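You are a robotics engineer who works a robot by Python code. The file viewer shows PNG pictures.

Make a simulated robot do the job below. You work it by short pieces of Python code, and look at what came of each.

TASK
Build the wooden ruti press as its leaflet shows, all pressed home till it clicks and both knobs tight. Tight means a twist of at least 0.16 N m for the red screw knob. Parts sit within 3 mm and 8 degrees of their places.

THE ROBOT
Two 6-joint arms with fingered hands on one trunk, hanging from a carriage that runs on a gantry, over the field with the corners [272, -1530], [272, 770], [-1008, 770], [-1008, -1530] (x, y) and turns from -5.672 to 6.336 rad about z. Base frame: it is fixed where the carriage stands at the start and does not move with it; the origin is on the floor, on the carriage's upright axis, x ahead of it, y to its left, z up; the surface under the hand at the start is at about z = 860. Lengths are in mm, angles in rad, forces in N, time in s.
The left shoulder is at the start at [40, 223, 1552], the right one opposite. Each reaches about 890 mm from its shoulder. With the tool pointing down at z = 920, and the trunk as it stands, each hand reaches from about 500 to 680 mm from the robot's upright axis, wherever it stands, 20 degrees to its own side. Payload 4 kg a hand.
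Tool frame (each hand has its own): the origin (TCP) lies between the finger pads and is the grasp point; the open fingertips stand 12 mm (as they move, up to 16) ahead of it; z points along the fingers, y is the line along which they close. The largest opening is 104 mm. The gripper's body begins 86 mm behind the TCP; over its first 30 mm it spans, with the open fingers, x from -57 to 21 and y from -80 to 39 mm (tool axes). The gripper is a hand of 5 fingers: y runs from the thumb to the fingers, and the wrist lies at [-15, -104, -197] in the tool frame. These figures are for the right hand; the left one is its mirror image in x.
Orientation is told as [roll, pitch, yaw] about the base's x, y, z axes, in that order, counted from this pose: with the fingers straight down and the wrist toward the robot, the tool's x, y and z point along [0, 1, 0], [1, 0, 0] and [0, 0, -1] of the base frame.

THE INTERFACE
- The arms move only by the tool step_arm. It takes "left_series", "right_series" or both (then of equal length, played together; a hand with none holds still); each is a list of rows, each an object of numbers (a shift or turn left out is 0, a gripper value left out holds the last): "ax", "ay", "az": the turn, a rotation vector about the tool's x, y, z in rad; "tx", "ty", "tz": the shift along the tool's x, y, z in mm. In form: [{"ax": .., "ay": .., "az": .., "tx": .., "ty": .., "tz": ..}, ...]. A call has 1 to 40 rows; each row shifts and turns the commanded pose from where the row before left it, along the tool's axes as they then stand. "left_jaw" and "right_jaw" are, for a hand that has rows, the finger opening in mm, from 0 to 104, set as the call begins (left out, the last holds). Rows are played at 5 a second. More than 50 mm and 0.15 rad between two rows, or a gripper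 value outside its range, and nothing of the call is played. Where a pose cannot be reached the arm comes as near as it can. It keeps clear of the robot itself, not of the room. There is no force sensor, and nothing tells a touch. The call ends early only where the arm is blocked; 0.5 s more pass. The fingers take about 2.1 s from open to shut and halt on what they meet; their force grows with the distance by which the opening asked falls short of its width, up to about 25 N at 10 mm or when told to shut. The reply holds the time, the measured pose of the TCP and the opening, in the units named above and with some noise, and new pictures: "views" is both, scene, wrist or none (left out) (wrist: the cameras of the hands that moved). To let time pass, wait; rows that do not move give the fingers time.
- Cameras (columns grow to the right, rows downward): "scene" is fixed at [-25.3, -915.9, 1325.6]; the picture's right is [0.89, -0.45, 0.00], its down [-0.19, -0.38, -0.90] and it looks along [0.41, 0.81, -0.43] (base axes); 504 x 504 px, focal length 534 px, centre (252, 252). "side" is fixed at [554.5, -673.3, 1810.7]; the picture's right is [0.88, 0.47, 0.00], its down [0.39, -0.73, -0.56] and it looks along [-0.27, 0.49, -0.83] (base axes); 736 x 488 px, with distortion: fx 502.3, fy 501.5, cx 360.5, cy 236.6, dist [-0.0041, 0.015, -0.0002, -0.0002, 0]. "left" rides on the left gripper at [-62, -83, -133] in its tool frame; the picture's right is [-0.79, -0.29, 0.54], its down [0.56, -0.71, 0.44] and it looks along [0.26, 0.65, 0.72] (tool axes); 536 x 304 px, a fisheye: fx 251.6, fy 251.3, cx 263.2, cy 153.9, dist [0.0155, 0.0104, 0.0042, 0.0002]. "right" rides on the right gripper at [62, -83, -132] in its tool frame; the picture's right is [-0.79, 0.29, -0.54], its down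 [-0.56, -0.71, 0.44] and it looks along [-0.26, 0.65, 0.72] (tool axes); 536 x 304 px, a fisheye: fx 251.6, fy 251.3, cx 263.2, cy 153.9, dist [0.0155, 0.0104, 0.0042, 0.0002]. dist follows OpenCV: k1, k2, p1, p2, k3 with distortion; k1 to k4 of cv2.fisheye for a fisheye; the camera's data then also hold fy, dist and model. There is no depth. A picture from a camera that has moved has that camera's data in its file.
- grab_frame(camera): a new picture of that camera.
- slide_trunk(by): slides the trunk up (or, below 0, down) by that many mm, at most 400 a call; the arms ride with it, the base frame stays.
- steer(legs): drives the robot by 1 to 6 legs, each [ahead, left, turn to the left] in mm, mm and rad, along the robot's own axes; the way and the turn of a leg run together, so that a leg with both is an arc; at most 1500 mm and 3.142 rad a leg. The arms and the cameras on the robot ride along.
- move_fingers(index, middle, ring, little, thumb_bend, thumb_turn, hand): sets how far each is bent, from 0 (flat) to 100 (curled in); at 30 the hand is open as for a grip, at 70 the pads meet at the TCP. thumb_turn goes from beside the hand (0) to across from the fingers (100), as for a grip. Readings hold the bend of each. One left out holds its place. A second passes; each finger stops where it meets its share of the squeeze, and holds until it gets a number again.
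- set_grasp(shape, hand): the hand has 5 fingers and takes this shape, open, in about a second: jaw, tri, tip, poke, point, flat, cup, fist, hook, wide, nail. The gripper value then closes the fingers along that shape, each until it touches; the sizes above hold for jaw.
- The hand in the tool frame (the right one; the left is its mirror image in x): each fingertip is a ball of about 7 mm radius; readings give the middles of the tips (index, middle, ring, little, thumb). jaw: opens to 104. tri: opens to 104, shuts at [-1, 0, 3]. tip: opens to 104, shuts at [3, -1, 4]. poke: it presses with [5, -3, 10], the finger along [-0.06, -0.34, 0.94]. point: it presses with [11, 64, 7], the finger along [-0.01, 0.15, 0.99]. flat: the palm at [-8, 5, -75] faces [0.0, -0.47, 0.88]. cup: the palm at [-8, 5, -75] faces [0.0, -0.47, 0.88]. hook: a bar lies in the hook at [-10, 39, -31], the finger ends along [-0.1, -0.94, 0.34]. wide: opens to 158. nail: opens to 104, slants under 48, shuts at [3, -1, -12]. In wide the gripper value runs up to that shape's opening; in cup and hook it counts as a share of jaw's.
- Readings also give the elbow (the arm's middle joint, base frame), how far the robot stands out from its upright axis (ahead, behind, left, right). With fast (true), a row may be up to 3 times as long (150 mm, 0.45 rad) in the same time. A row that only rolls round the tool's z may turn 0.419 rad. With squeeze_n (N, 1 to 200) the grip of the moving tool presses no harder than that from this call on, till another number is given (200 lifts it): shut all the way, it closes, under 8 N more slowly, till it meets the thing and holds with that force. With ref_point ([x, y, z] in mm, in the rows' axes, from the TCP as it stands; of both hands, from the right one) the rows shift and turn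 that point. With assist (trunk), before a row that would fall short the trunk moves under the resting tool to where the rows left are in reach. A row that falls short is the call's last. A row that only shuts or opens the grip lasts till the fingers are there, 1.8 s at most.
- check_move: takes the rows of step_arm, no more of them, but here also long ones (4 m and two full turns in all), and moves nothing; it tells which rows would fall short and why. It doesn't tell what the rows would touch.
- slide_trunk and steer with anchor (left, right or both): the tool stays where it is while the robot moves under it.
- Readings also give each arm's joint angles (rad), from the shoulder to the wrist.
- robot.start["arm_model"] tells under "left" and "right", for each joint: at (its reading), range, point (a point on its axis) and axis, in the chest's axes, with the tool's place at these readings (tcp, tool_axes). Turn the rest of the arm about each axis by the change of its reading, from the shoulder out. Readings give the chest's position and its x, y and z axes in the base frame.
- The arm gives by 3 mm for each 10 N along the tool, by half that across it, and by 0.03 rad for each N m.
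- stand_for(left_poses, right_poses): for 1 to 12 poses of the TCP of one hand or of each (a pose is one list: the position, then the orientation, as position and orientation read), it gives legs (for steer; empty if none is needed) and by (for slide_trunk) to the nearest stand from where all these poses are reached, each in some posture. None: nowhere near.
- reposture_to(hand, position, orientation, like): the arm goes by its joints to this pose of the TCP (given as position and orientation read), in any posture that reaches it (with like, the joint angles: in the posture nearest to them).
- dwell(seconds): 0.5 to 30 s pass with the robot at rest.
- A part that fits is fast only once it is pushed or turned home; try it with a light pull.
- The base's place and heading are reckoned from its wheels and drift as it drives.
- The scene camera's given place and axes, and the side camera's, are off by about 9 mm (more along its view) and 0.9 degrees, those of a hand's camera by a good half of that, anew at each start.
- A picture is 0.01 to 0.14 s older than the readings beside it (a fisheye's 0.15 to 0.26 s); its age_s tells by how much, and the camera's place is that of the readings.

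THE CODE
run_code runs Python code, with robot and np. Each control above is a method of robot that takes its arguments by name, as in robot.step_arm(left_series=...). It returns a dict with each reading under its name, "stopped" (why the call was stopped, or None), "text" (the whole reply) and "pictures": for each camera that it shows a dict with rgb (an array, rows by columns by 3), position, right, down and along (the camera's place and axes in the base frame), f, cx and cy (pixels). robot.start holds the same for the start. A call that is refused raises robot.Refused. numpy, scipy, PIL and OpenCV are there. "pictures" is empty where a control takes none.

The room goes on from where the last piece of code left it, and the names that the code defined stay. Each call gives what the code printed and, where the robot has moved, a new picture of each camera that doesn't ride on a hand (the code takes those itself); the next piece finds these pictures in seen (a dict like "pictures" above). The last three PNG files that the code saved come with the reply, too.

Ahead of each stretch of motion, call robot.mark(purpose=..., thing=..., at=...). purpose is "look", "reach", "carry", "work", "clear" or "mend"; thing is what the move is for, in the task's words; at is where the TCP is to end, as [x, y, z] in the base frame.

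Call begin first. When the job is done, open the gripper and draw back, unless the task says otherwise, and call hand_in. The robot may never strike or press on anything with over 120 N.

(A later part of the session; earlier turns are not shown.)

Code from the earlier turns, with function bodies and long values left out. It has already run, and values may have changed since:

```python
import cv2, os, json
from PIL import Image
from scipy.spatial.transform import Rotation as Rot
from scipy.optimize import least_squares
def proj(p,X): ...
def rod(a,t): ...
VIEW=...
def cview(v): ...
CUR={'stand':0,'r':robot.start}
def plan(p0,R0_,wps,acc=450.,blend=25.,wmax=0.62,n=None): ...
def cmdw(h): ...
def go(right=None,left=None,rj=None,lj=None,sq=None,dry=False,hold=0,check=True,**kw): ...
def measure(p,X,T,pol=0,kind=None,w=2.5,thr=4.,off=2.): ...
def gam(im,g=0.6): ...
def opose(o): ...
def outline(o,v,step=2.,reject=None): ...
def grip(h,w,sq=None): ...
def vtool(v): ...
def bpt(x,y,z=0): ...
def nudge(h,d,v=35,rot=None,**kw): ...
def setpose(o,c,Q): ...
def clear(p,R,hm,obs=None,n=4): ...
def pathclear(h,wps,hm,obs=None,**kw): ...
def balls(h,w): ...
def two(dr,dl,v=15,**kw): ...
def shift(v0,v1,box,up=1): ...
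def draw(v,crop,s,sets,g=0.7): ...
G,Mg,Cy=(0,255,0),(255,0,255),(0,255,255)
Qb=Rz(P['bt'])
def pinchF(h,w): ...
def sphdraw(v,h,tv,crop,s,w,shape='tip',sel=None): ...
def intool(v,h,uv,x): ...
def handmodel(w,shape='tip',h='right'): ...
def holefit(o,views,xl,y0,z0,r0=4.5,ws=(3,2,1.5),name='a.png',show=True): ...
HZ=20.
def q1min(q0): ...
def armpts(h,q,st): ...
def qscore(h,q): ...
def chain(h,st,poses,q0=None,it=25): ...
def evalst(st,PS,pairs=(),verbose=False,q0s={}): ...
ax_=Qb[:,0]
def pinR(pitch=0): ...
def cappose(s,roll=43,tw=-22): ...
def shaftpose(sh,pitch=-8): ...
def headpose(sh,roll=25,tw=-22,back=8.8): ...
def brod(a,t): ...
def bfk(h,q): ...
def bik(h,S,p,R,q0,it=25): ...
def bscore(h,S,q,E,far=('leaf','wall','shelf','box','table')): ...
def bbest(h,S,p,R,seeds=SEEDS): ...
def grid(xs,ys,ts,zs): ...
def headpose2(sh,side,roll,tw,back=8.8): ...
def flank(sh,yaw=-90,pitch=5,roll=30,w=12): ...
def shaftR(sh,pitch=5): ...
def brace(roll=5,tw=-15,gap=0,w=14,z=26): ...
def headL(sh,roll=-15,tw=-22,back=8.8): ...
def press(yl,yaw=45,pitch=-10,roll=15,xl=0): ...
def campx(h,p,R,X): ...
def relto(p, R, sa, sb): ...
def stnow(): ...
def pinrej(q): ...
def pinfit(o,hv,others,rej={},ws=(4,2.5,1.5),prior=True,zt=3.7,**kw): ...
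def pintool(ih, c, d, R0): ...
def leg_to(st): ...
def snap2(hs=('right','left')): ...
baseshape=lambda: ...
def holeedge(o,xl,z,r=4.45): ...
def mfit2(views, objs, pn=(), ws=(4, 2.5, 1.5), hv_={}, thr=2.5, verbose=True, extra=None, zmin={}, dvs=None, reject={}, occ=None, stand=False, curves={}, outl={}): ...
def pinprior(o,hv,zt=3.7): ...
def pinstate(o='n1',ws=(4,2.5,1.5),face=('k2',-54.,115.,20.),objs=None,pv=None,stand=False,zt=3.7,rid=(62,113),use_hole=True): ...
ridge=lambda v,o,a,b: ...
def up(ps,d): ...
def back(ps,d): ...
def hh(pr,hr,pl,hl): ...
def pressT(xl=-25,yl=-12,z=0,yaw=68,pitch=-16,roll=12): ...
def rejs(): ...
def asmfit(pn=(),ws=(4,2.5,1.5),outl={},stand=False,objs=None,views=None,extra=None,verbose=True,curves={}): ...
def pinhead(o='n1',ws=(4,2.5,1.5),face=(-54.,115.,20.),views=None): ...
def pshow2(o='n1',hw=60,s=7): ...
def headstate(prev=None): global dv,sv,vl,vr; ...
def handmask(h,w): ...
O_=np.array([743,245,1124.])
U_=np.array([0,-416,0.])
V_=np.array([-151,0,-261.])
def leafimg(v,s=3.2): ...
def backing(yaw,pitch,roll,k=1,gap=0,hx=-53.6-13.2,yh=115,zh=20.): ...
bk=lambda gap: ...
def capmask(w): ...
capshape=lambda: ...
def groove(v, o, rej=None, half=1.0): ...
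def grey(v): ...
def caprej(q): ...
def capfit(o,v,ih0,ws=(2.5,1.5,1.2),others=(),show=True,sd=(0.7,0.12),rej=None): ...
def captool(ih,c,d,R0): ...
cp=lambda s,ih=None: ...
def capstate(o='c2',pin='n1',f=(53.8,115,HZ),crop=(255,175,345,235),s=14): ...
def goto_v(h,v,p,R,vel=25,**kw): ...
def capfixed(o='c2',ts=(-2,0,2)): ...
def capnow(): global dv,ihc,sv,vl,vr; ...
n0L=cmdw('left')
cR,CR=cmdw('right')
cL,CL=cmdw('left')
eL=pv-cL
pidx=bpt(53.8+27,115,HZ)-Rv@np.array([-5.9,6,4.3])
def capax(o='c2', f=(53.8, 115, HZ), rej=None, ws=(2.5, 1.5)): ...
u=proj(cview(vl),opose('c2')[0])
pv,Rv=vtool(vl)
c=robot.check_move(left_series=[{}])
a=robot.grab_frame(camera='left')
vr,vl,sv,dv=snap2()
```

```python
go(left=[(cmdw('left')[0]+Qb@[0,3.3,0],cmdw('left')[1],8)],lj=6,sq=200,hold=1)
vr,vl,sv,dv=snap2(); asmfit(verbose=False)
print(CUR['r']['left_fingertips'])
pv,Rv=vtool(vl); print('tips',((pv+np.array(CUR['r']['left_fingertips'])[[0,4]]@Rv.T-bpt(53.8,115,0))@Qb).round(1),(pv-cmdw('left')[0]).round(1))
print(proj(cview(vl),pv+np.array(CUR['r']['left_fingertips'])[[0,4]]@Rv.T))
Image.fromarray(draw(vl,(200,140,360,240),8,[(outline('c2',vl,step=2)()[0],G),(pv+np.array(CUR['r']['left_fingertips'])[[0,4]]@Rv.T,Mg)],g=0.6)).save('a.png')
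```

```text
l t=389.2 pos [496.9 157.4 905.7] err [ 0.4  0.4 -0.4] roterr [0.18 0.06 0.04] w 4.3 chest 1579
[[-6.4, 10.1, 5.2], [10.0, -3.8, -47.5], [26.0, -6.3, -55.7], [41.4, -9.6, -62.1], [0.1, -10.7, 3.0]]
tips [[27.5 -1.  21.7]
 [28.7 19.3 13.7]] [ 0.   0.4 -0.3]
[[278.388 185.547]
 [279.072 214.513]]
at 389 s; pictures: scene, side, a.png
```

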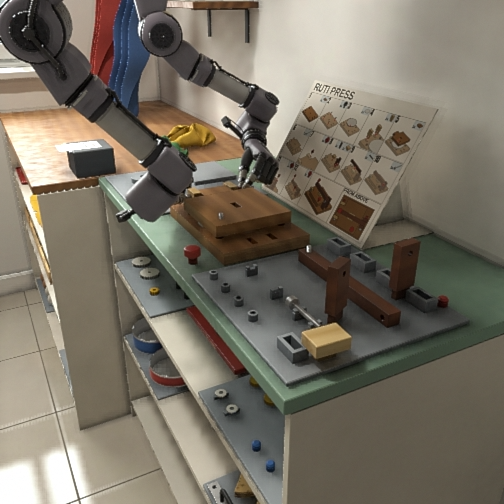

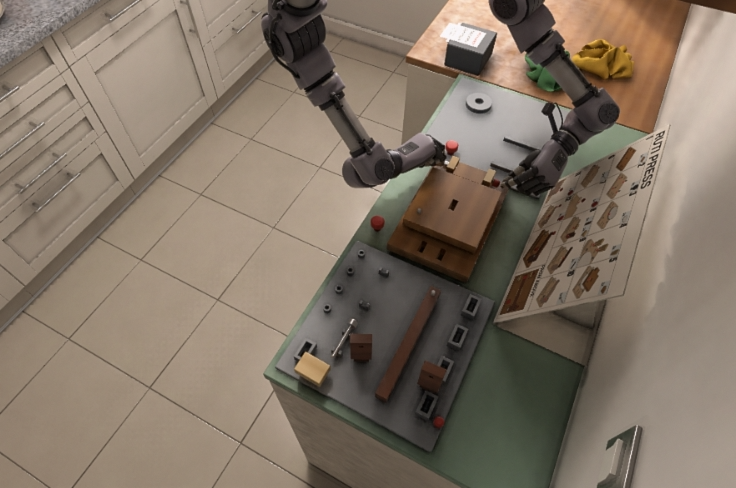

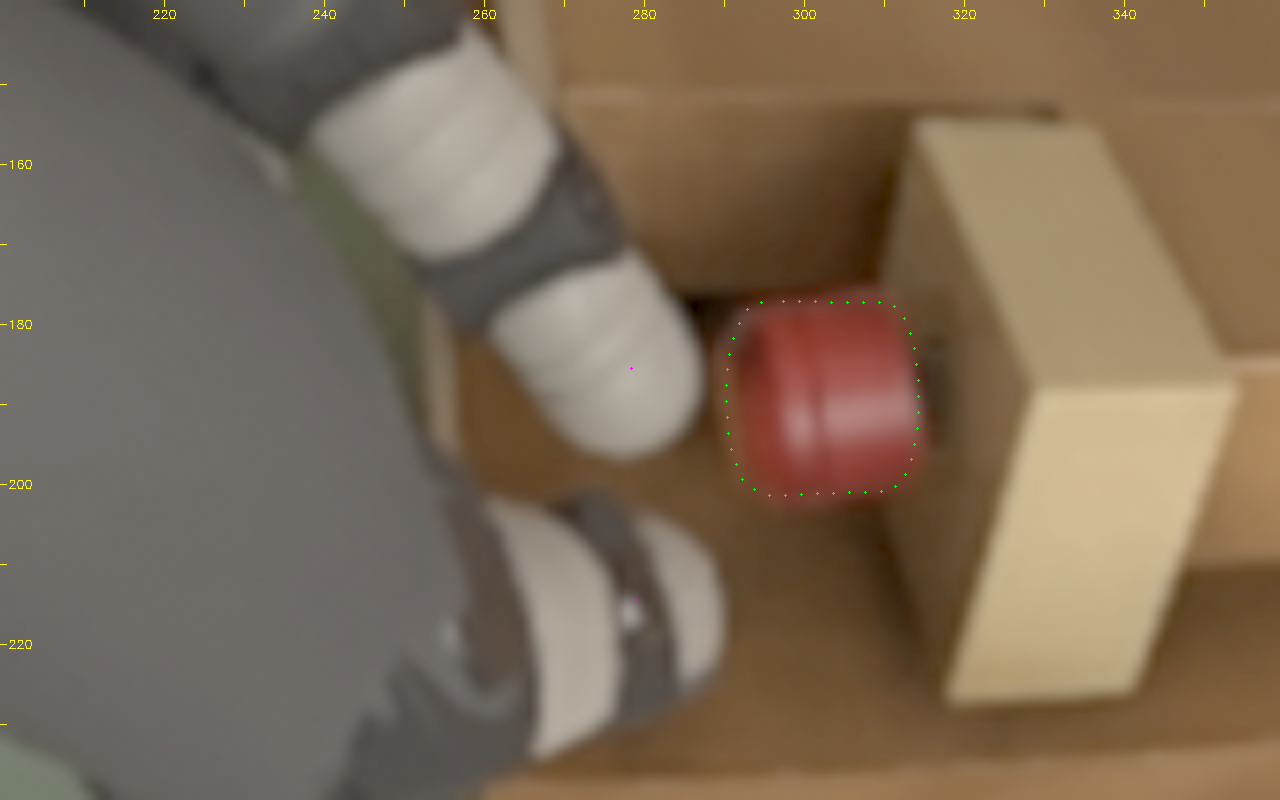

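```python
n0L=cmdw('left'); n0R=cmdw('right'); prev=(vr,vl,sv,dv)
robot.mark(purpose='work',thing='red cap',at=[float(x) for x in n0L[0]-5*ax_])
go(left=[(n0L[0]+Qb@[-4.5,1.5,-2.0],n0L[1],12,1),(n0L[0]+Qb@[-13,1.5,-2.0],n0L[1],12)],right=[(n0R[0]+1*ax_,n0R[1],3,0.2),(n0R[0]+7*ax_,n0R[1],9)],hold=1)
def capchk():
    global vr,vl,sv,dv
    vr,vl,sv,dv=snap2(); asmfit(verbose=False)
    pv,Rv=vtool(vl); T=pv+np.array(CUR['r']['left_fingertips'])[[0,4]]@Rv.T; print('tips',((T-bpt(53.8,115,0))@Qb).round(1).tolist(),'errL',(pv-cmdw('left')[0]).round(1),'errR',(vtool(vr)[0]-cmdw('right')[0]).round(1),CUR['r']['left_fingertips'][0])
    u=proj(cview(vl),opose('c2')[0]); x=capax(rej=lambda q:q[0]<u[0]-17); capstate(crop=(262,172,352,232)); return x
setpose('c2',bpt(53.8+1.5,115,HZ-0.4),opose('c2')[1])
capchk(); print('scene shift',shift(prev[2],sv,(215,240,300,268)),'side',shift(prev[3],dv,(385,235,480,285)))
```

```text
r t=390.7 pos [327.7 145.3 907.1] err [-8.5  0.6  0.4] roterr [0.01 0.57 0.04] w 0.0 chest 1579
l t=390.7 pos [492.9 159.6 906.1] err [9.4 1.3 2. ] roterr [ 0.15 -0.47  0.57] w 4.9 chest 1579
tips [[24.4, 1.1, 21.4], [24.2, 20.5, 13.1]] errL [8.5 0.1 1.1] errR [-6.4  3.  -0.4] [-5.6, 9.6, 3.8]
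cap mouth [ 1.89  0.02 -0.39]
cap mouth [ 1.89  0.02 -0.39] axis [ 1.    -0.     0.001]
pin tip [10.6  0.  -0.3]
scene shift [ 0.01  0.    1.   -0.13] side [ 0.06 -0.    1.01 -0.15]
at 391 s; pictures: scene, side, b.png
```

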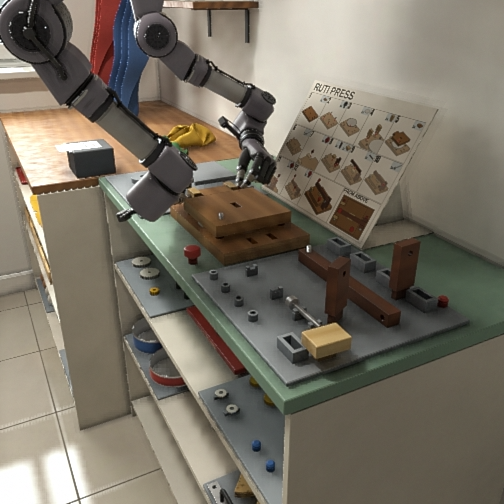

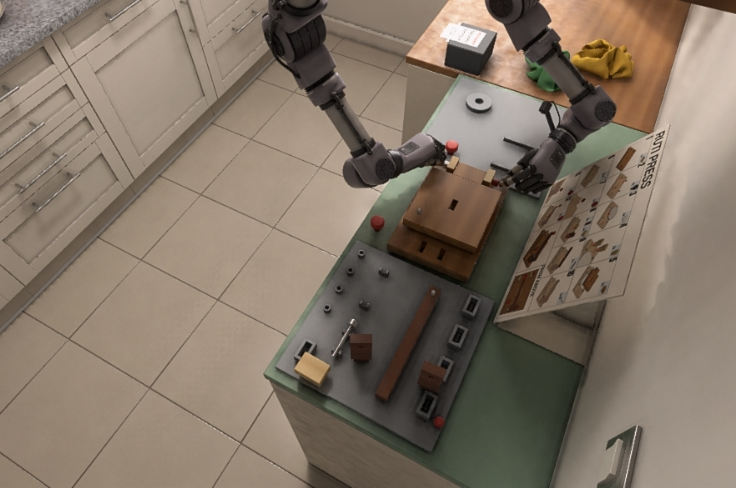

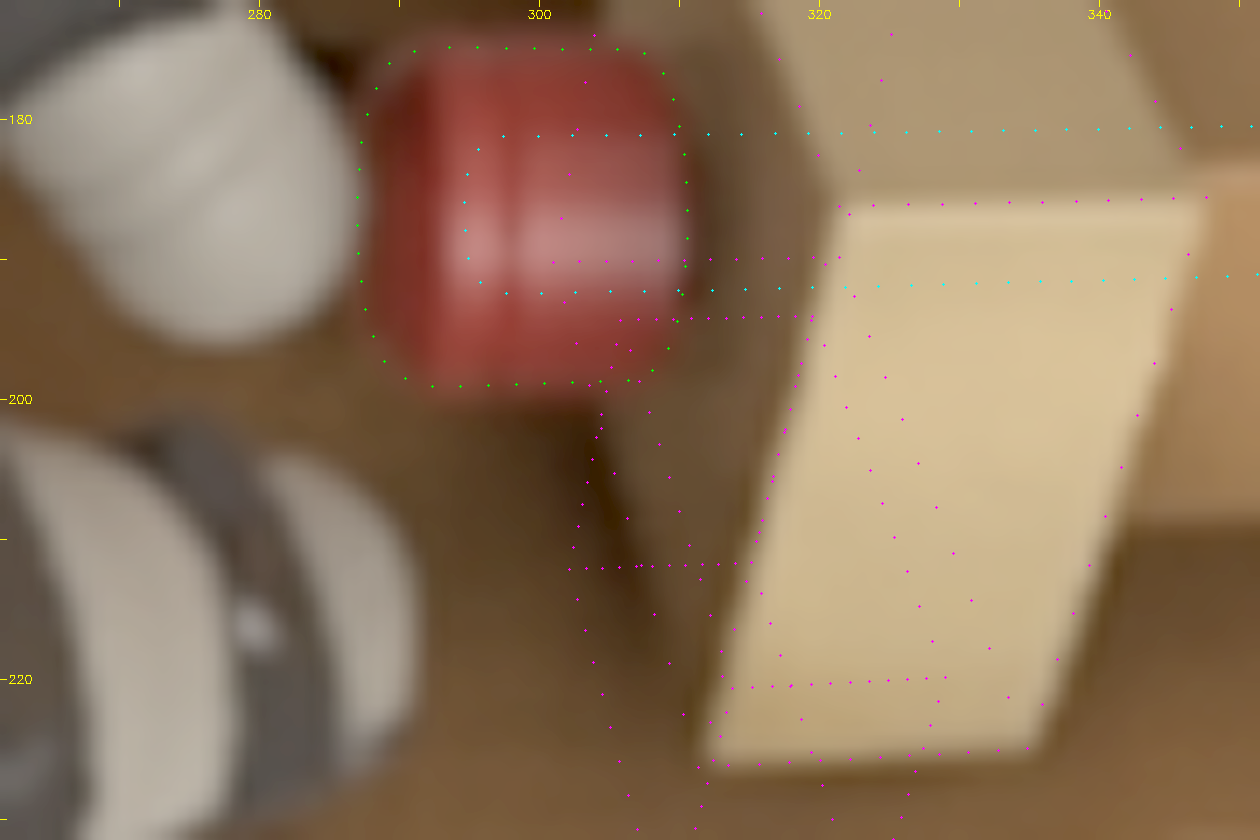

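```python
o_,F_=pinchF('left',20); CL=cmdw('left')[1]
Rv=Rot.from_rotvec(np.radians([0.1,0.05,0.04])).as_matrix()@CL
pp=bpt(53.8+2+9.2,115,HZ-0.3)-Rv@o_
for w in (17,21,23): print(w,clear(pp,Rv,handmodel(w,'tip','left'),n=5))
print(((pp+balls('left',21)@Rv.T-bpt(53.8,115,0))@Qb).round(1), pp, cmdw('left')[0])
eL=np.array([0.4,0.9,-0.3])
wps=[(cmdw('left')[0]+12*ax_,CL,30,2),(pp-eL+15*ax_,CL,25,3),(pp-eL,CL,30)]
print(pathclear('left',wps,handmodel(21,'tip','left')))
ps=plan(*cmdw('left'),wps)
for q,Rq in ps: print(((q+balls('left',21)@Rq.T-bpt(53.8,115,HZ))@Qb).round(1).tolist())
```

```text
17 {'k1': 2.2, 'pin1': 4.8, 'lid': 6.3, 'base': 6.5, 'mat2': 28.7}
21 {'k1': 1.7, 'lid': 4.9, 'base': 6.0, 'pin1': 6.7, 'mat2': 27.6}
23 {'k1': 1.4, 'lid': 4.3, 'base': 5.8, 'pin1': 7.7, 'mat2': 27.1}
[[ 12.8 -16.7  26. ]
 [  9.5  17.4  13.1]] [480.165 148.348 908.005] [483.412 158.317 904.098]
{'pin1': (0.2, 0), 'k1': (1.3, 59), 'base': (2.1, 0), 'lid': (4.2, 41), 'mat2': (22.0, 0)}
[[20.5, -6.8, 2.2], [17.3, 27.3, -10.8]]
[[25.9, -6.8, 2.2], [22.7, 27.3, -10.8]]
[[27.9, -9.2, 3.1], [24.8, 24.9, -9.9]]
[[27.6, -13.4, 4.7], [24.5, 20.7, -8.2]]
[[26.7, -16.9, 6.1], [23.5, 17.2, -6.9]]
[[22.1, -17.6, 6.4], [18.9, 16.5, -6.6]]
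[[16.7, -17.6, 6.4], [13.5, 16.5, -6.6]]
[[12.3, -17.6, 6.4], [9.2, 16.5, -6.6]]
at 391 s; pictures: none, as the robot has not moved
```

```python
two(-9.5*ax_,11*ax_,v=30)
go(left=[(pp-eL+15*ax_,CL,25,3),(pp-eL,CL,30)],lj=22)
vr,vl,sv,dv=snap2(); asmfit(verbose=False)
pv,Rv=vtool(vl); T=pv+np.array(CUR['r']['left_fingertips'])[[0,4]]@Rv.T; print('tips',((T-bpt(53.8,115,HZ))@Qb).round(1).tolist(),'errL',(pv-cmdw('left')[0]).round(1))
u=proj(cview(vl),opose('c2')[0]); x=capax(rej=lambda q:q[0]<u[0]-17); capstate()
```

```text
r t=391.8 pos [326.8 145.4 909.1] err [0.1 0.9 2.4] roterr [-0.03  0.16 -0.16] w 0.0 chest 1579
l t=391.8 pos [496.1 158.8 904.7] err [1.6 0.3 0.6] roterr [0.18 0.06 0.15] w 3.7 chest 1579
l t=393.4 pos [481.6 149.  908.9] err [1.9 1.6 0.6] roterr [0.18 0.06 0.04] w 19.2 chest 1579
tips [[13.4, -16.6, 6.1], [11.6, 17.4, -5.7]] errL [ 1.6  0.2 -0.2]
cap mouth [ 2.17  0.13 -0.58]
cap mouth [ 2.17  0.13 -0.58] axis [ 1.    -0.     0.001]
pin tip [10.6  0.  -0.3]
at 393 s; pictures: scene, side, b.png
```

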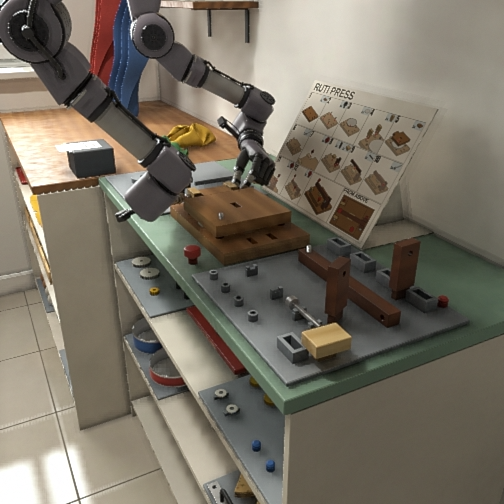

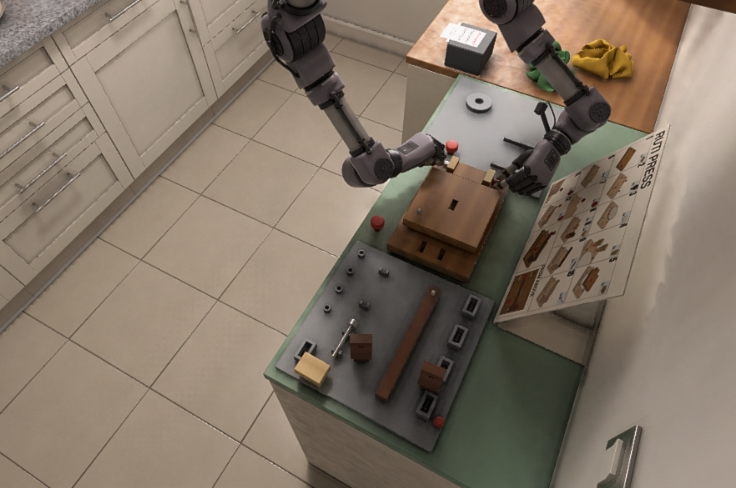

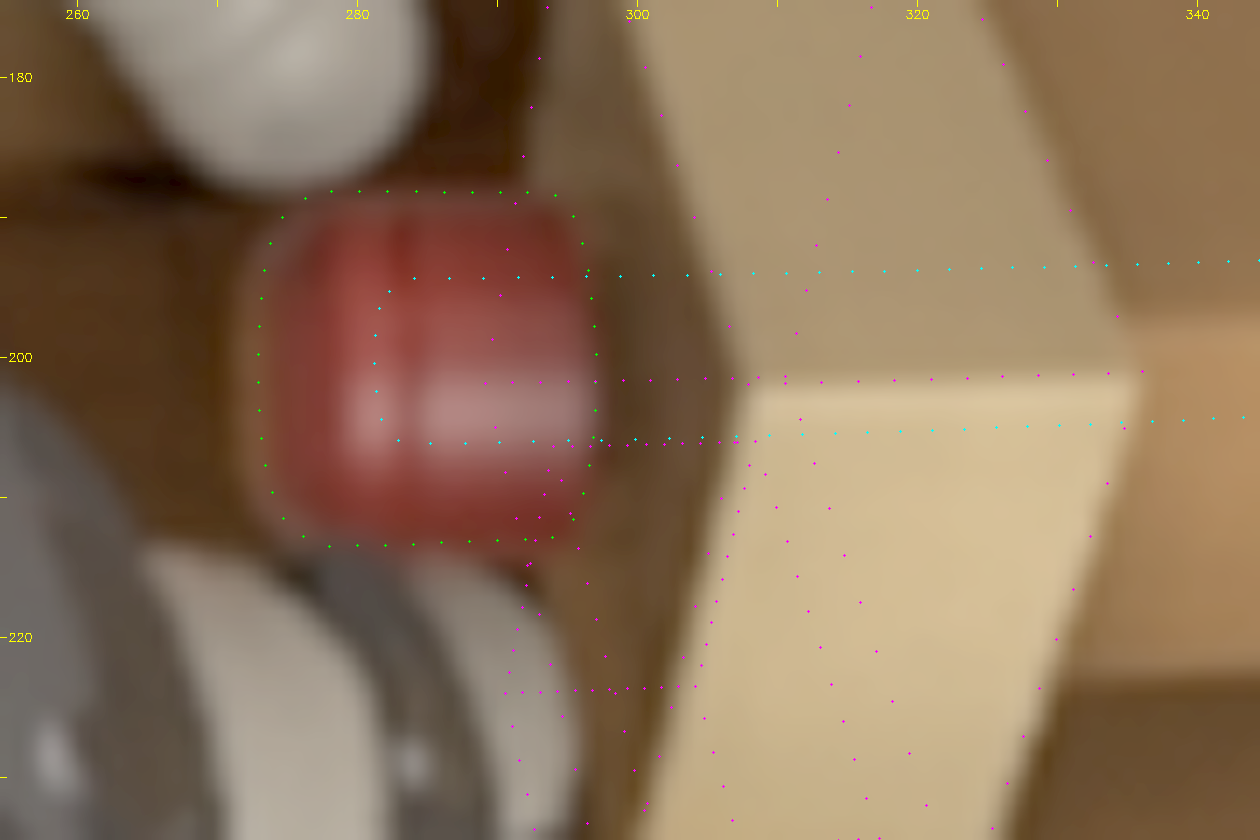

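```python
nudge('left',-2.5*ax_+[0,0,-0.3],v=12)
grip('left',0,12)
def capq():
    global vr,vl,sv,dv
    vr,vl,sv,dv=snap2(); asmfit(verbose=False)
    pv,Rv=vtool(vl); T=pv+np.array(CUR['r']['left_fingertips'])[[0,4]]@Rv.T; print('tips',((T-bpt(53.8,115,HZ))@Qb).round(1).tolist(),'errL',(pv-cmdw('left')[0]).round(1),'tool',((pv-bpt(53.8,115,HZ))@Qb).round(1))
    u=proj(cview(vl),opose('c2')[0]); x=capax(rej=lambda q:q[0]<u[0]-17 or q[1]>u[1]+8); capstate()
capq(); prev=(vr,vl,sv,dv)
nudge('left',5.5*ax_,v=10,hold=1)
capq(); print('scene shift',shift(prev[2],sv,(215,240,300,268)),'side',shift(prev[3],dv,(385,235,480,285)))
```

```text
l t=394.2 pos [479.3 149.2 908.8] err [2.1 1.8 0.8] roterr [0.18 0.06 0.15] w 19.2 chest 1579
l t=395.5 pos [479.  148.7 909.1] err [1.8 1.3 1.1] roterr [0.07 0.03 0.15] w 12.0 chest 1579
tips [[10.0, -12.4, 4.6], [11.5, 12.1, -5.9]] errL [ 1.2 -0.6 -0.5] tool [14.9 -0.   0.3]
cap mouth [ 3.7   0.09 -0.52]
cap mouth [ 3.7   0.09 -0.52] axis [ 1.    -0.     0.001]
pin tip [10.6  0.  -0.3]
l t=396.5 pos [484.  148.8 908.9] err [1.3 1.3 0.9] roterr [0.1  0.15 0.07] w 11.5 chest 1579
tips [[13.9, -11.7, 4.6], [14.7, 11.6, -5.2]] errL [-0.4  0.  -0.4] tool [18.8  0.7  0.3]
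cap mouth [ 5.83  0.24 -0.66]
cap mouth [ 5.83  0.24 -0.66] axis [ 1.    -0.     0.001]
pin tip [10.6  0.  -0.3]
scene shift [0.05 0.04 0.98 0.97] side [0.05 0.02 1.   0.26]
at 397 s; pictures: scene, side, b.png
```

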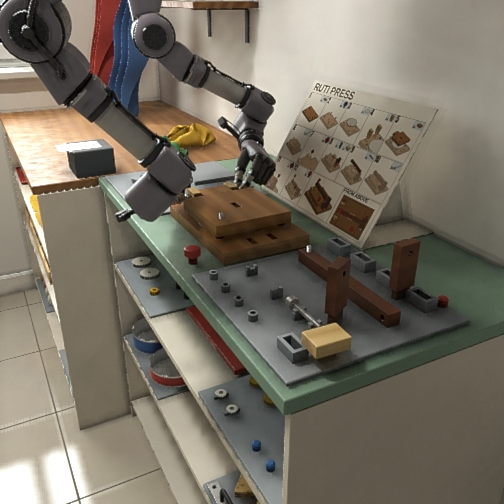

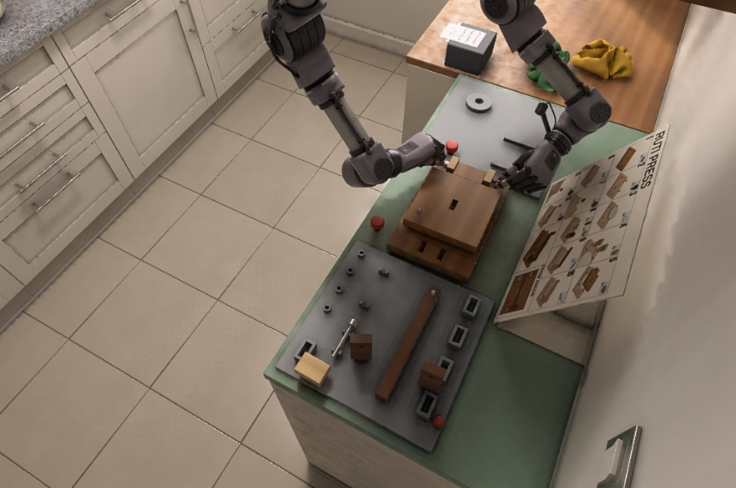

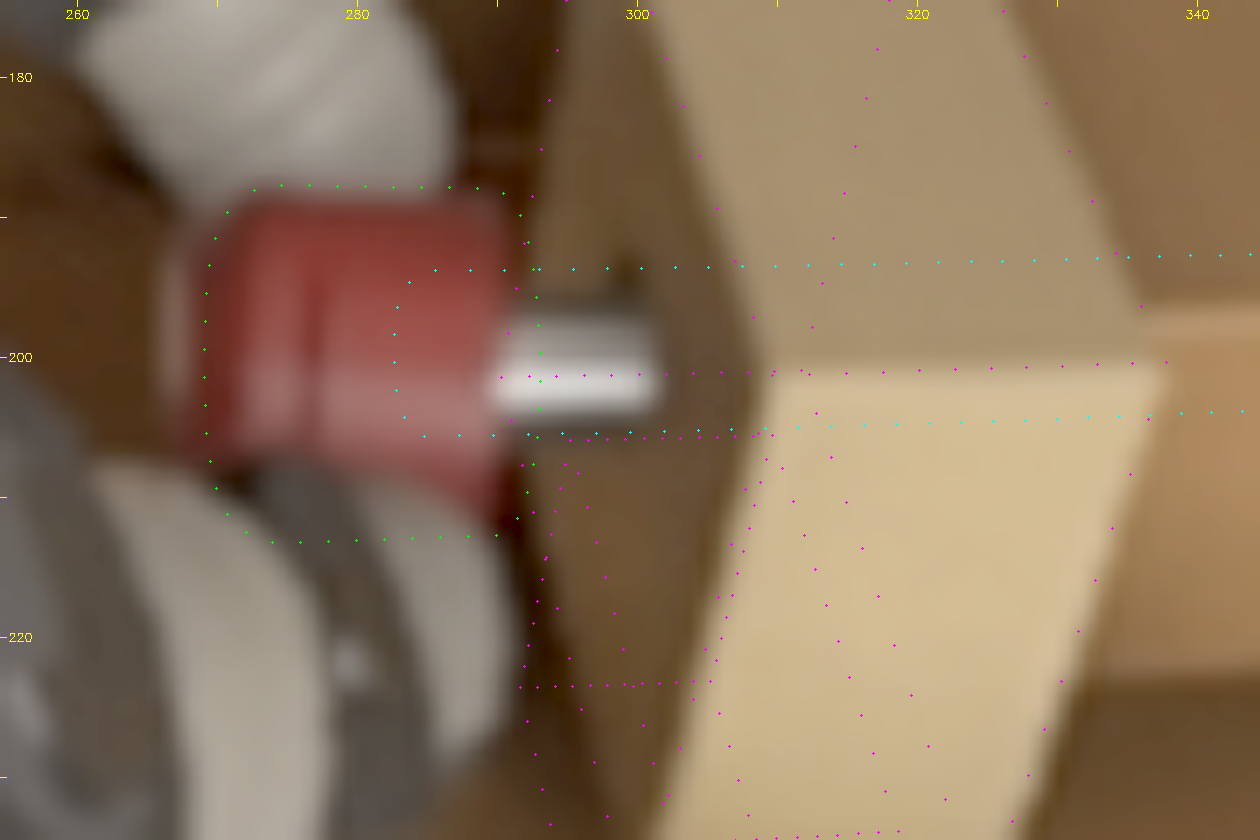

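```python
res=[]
uu,ww=np.meshgrid(np.linspace(0.05,.95,7),np.linspace(0.15,.95,5)); X=(O_+uu[...,None]*U_+ww[...,None]*V_).reshape(-1,3); N_=np.cross(U_,V_); N_/=np.linalg.norm(N_)
for v in VIEW:
    if v[0] in 'LR':
        try: cam=cview(v)
        except Exception: continue
        q=proj(cam,X); d=X-cam['position']; D_=np.linalg.norm(d,axis=1); inside=(q[:,0]>20)&(q[:,0]<516)&(q[:,1]>5)&(q[:,1]<299)&(d@cam['along']>0)
        m=np.array([not(q_[1]>80 and ((q_[0]<280) if v[0]=='L' else (q_[0]>256))) for q_ in q])&inside
        res.append((float((m*np.abs(d@N_)/D_**3).sum()*1e5),int(m.sum()),v))
res.sort(reverse=True); print(res[:12])
Image.fromarray(gam(leafimg(res[0][2]),0.8)).save('a.png'); Image.fromarray(gam(leafimg(res[1][2]),0.8)).save('b.png')
Image.fromarray(gam(leafimg(sv),0.9)).save('c.png')
import os; print([f for f in os.listdir('.') if f.endswith('.png')])
```

```text
[(17.568824014240064, 6, 'R14'), (15.824109269215628, 3, 'R18'), (14.602446289299293, 11, 'R17'), (13.182503893938321, 16, 'R91'), (12.680965328375091, 8, 'R16'), (12.232257893881956, 8, 'R15'), (11.575318998200231, 9, 'R99'), (10.957680026023572, 11, 'R46'), (10.861856484116702, 9, 'R111'), (10.724100819429765, 8, 'R117'), (10.640748206276804, 10, 'R107'), (10.492837091971335, 13, 'R75')]
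['r.png', 'a.png', 'tips.png', 'c.png', 's.png', 'scene.png', 'l.png', 'hands.png', 'side.png', 'b.png']
at 397 s; pictures: a.png, b.png, c.png
```

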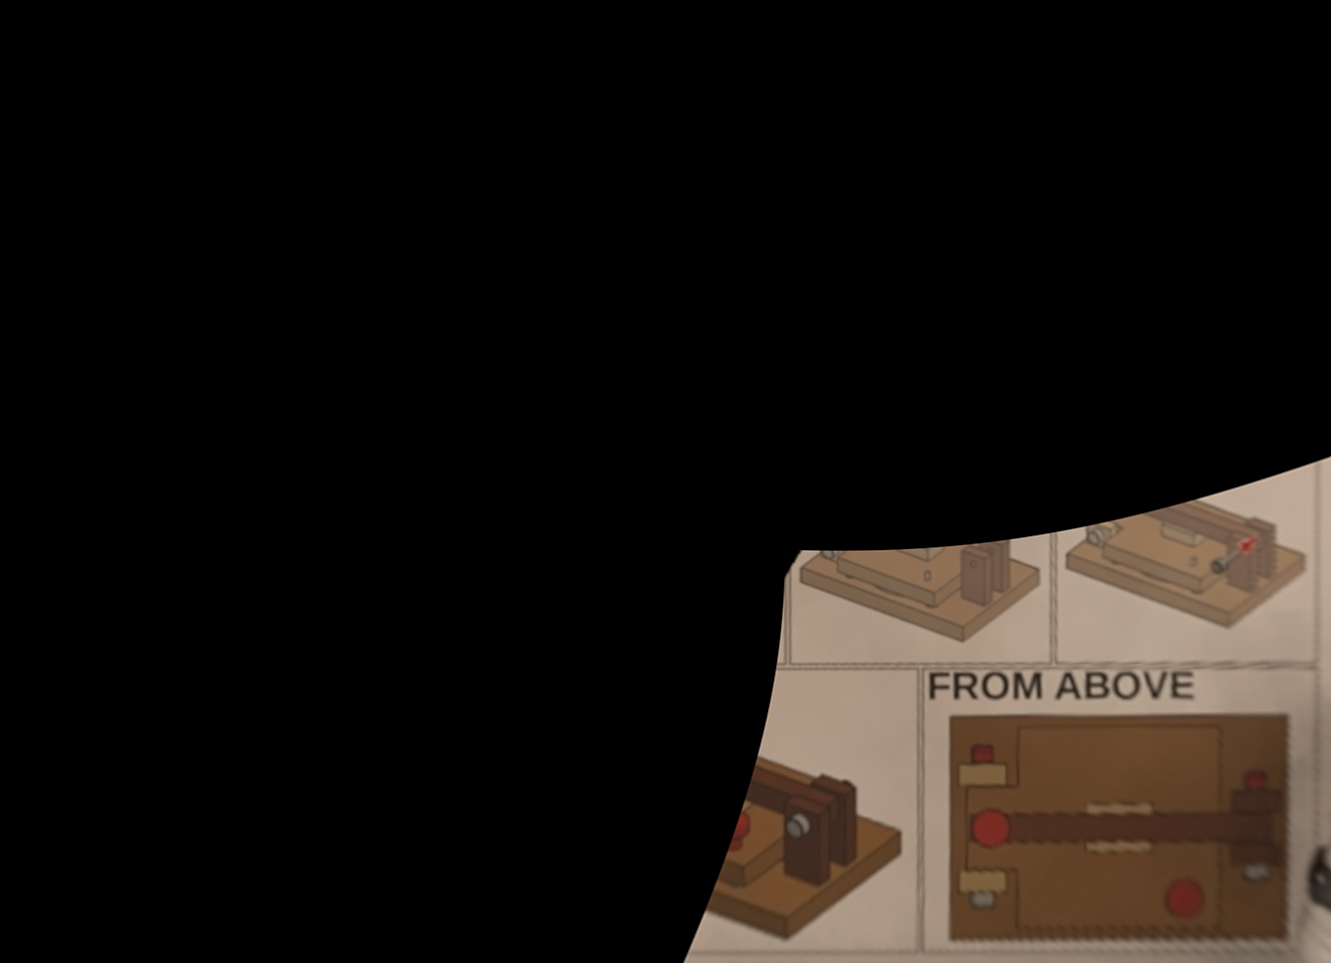

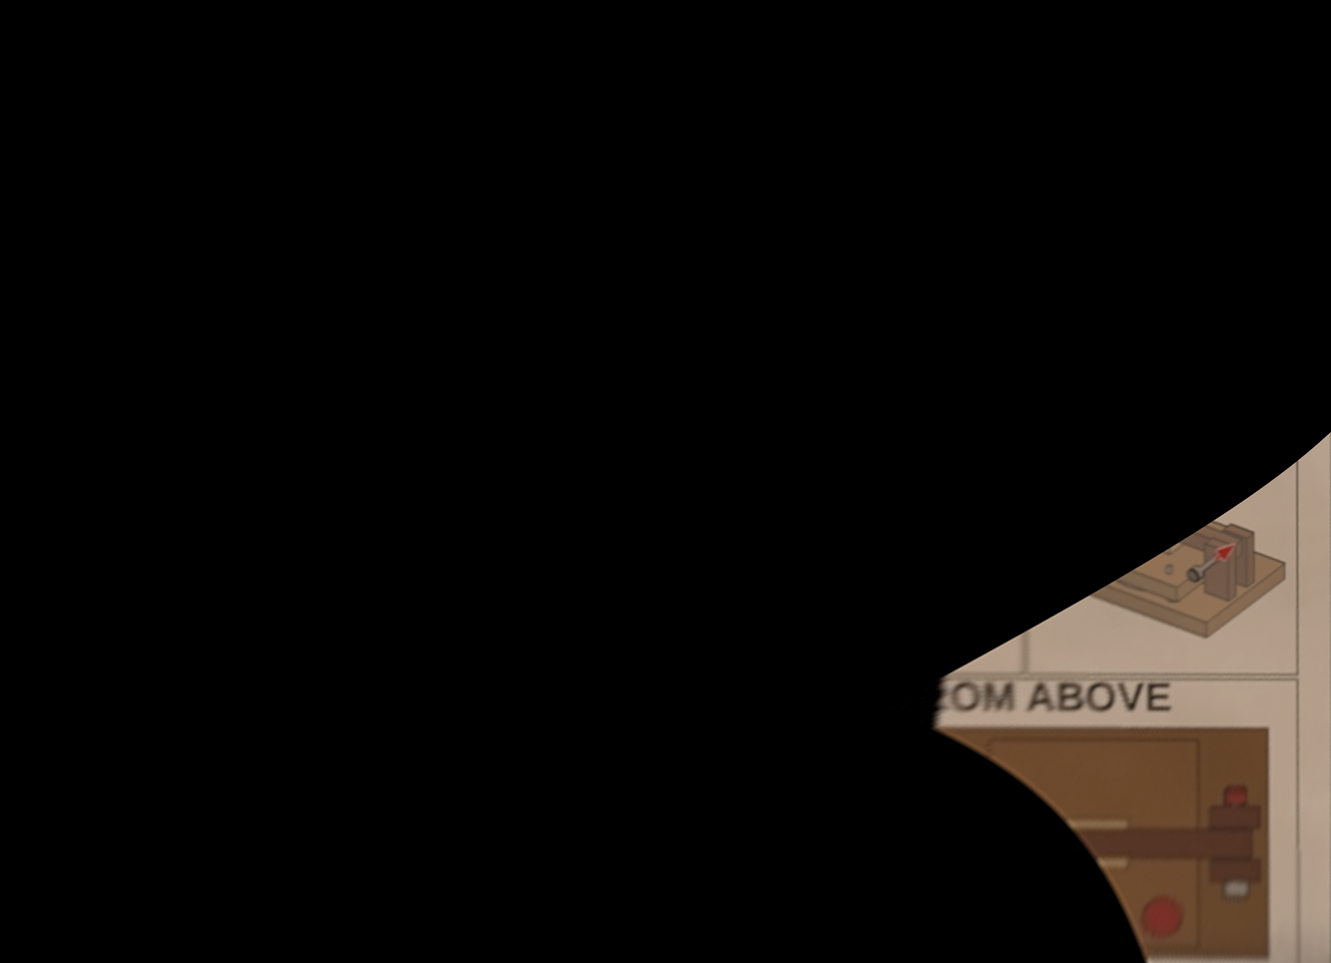

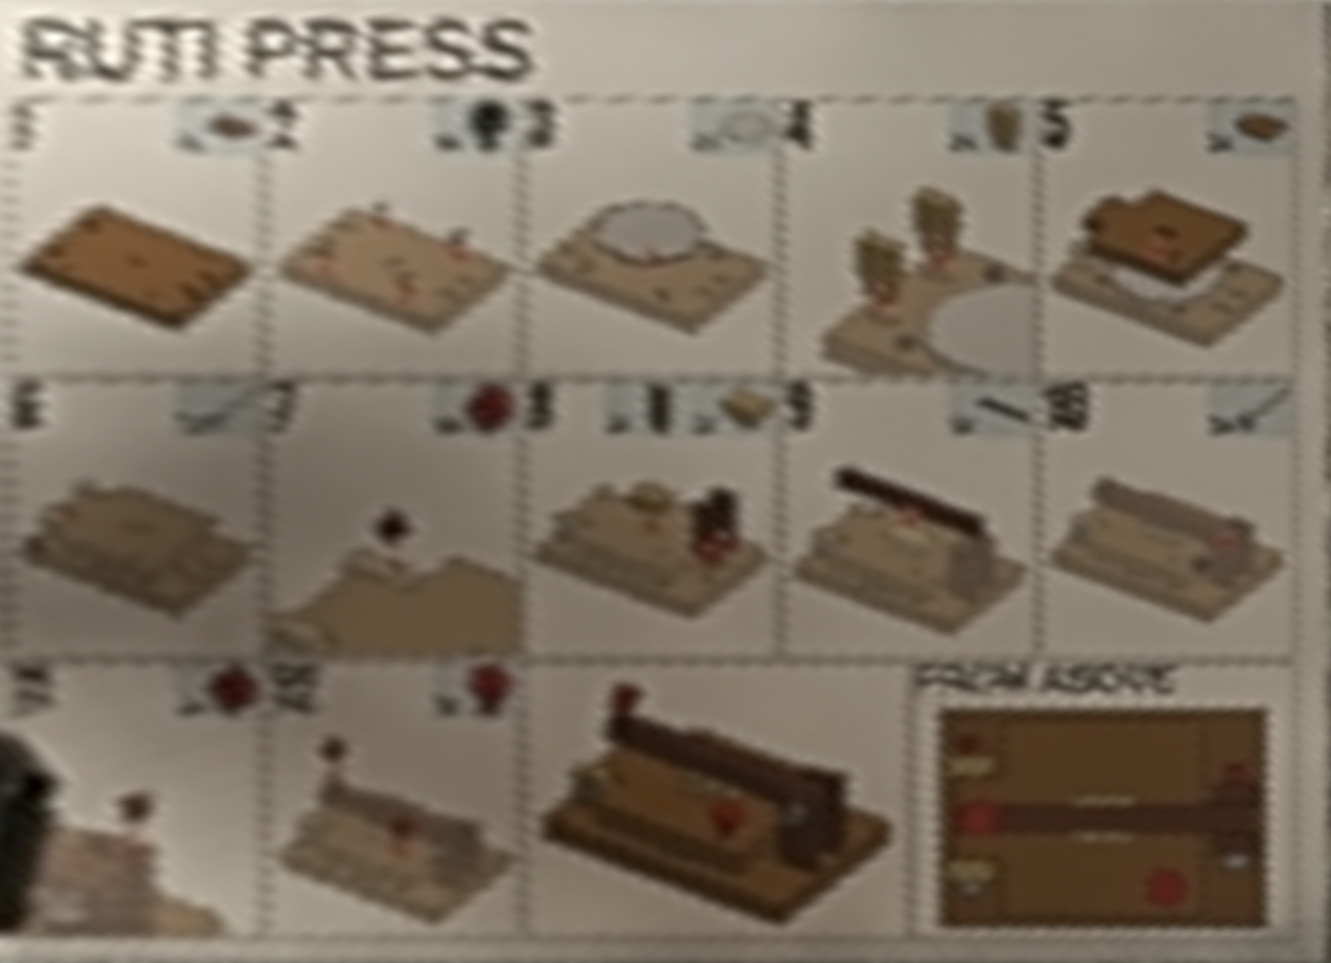

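```python
def leafcrop(v,u0,u1,w0,w1,s=12):
    cam=cview(v); u,w=np.meshgrid(np.linspace(u0,u1,int(416*(u1-u0)*s)),np.linspace(w0,w1,int(301*(w1-w0)*s))); X=O_+u[...,None]*U_+w[...,None]*V_
    uv=proj(cam,X.reshape(-1,3)).reshape(*u.shape,2).astype(np.float32); return cv2.remap(cam['rgb'],uv[...,0],uv[...,1],cv2.INTER_CUBIC)
def bestviews(u0,u1,w0,w1):
    uu,ww=np.meshgrid(np.linspace(u0,u1,3),np.linspace(w0,w1,3)); X=(O_+uu[...,None]*U_+ww[...,None]*V_).reshape(-1,3); res=[]
    for v in VIEW:
        if v[0] in 'LR':
            try: cam=cview(v)
            except Exception: continue
            q=proj(cam,X); d=X-cam['position']; D_=np.linalg.norm(d,axis=1); inside=(q[:,0]>20)&(q[:,0]<516)&(q[:,1]>2)&(q[:,1]<302)&(d@cam['along']>0)
            m=np.array([not(q_[1]>80 and ((q_[0]<260) if v[0]=='L' else (q_[0]>270))) for q_ in q])&inside
            if m.sum()>=8: res.append((round(float((np.abs(d@N_)/D_**3).mean()*1e5),2),v))
    res.sort(reverse=True); return res[:8]
bv=bestviews(0.7,0.8,0.74,0.98); print(bv)
Image.fromarray(np.hstack([gam(leafcrop(v,0.69,0.80,0.73,0.99,12),0.6) for _,v in bv[:3]])).save('a.png')
bv=bestviews(0.89,0.98,0.76,0.95); print(bv)
Image.fromarray(np.hstack([gam(leafcrop(v,0.88,0.99,0.73,0.99,12),0.6) for _,v in bv[:3]])).save('b.png')
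bv=bestviews(0.0,0.4,0.4,0.68); print(bv)
Image.fromarray(np.vstack([gam(leafcrop(v,0.0,0.42,0.38,0.7,6),0.7) for _,v in bv[:2]])).save('c.png')
```

```text
[(3.29, 'R14'), (1.44, 'R16'), (1.35, 'R15'), (1.17, 'R17'), (0.73, 'R91'), (0.73, 'R36'), (0.73, 'R35'), (0.71, 'R26')]
[(2.51, 'R18'), (1.96, 'R14'), (0.99, 'R90'), (0.97, 'R91'), (0.7, 'R89'), (0.66, 'R160'), (0.66, 'R157'), (0.63, 'R40')]
[(0.48, 'L130'), (0.47, 'L132'), (0.47, 'L122'), (0.47, 'L120'), (0.47, 'L114'), (0.47, 'L100'), (0.46, 'L106'), (0.45, 'R61')]
at 397 s; pictures: a.png, b.png, c.png
```

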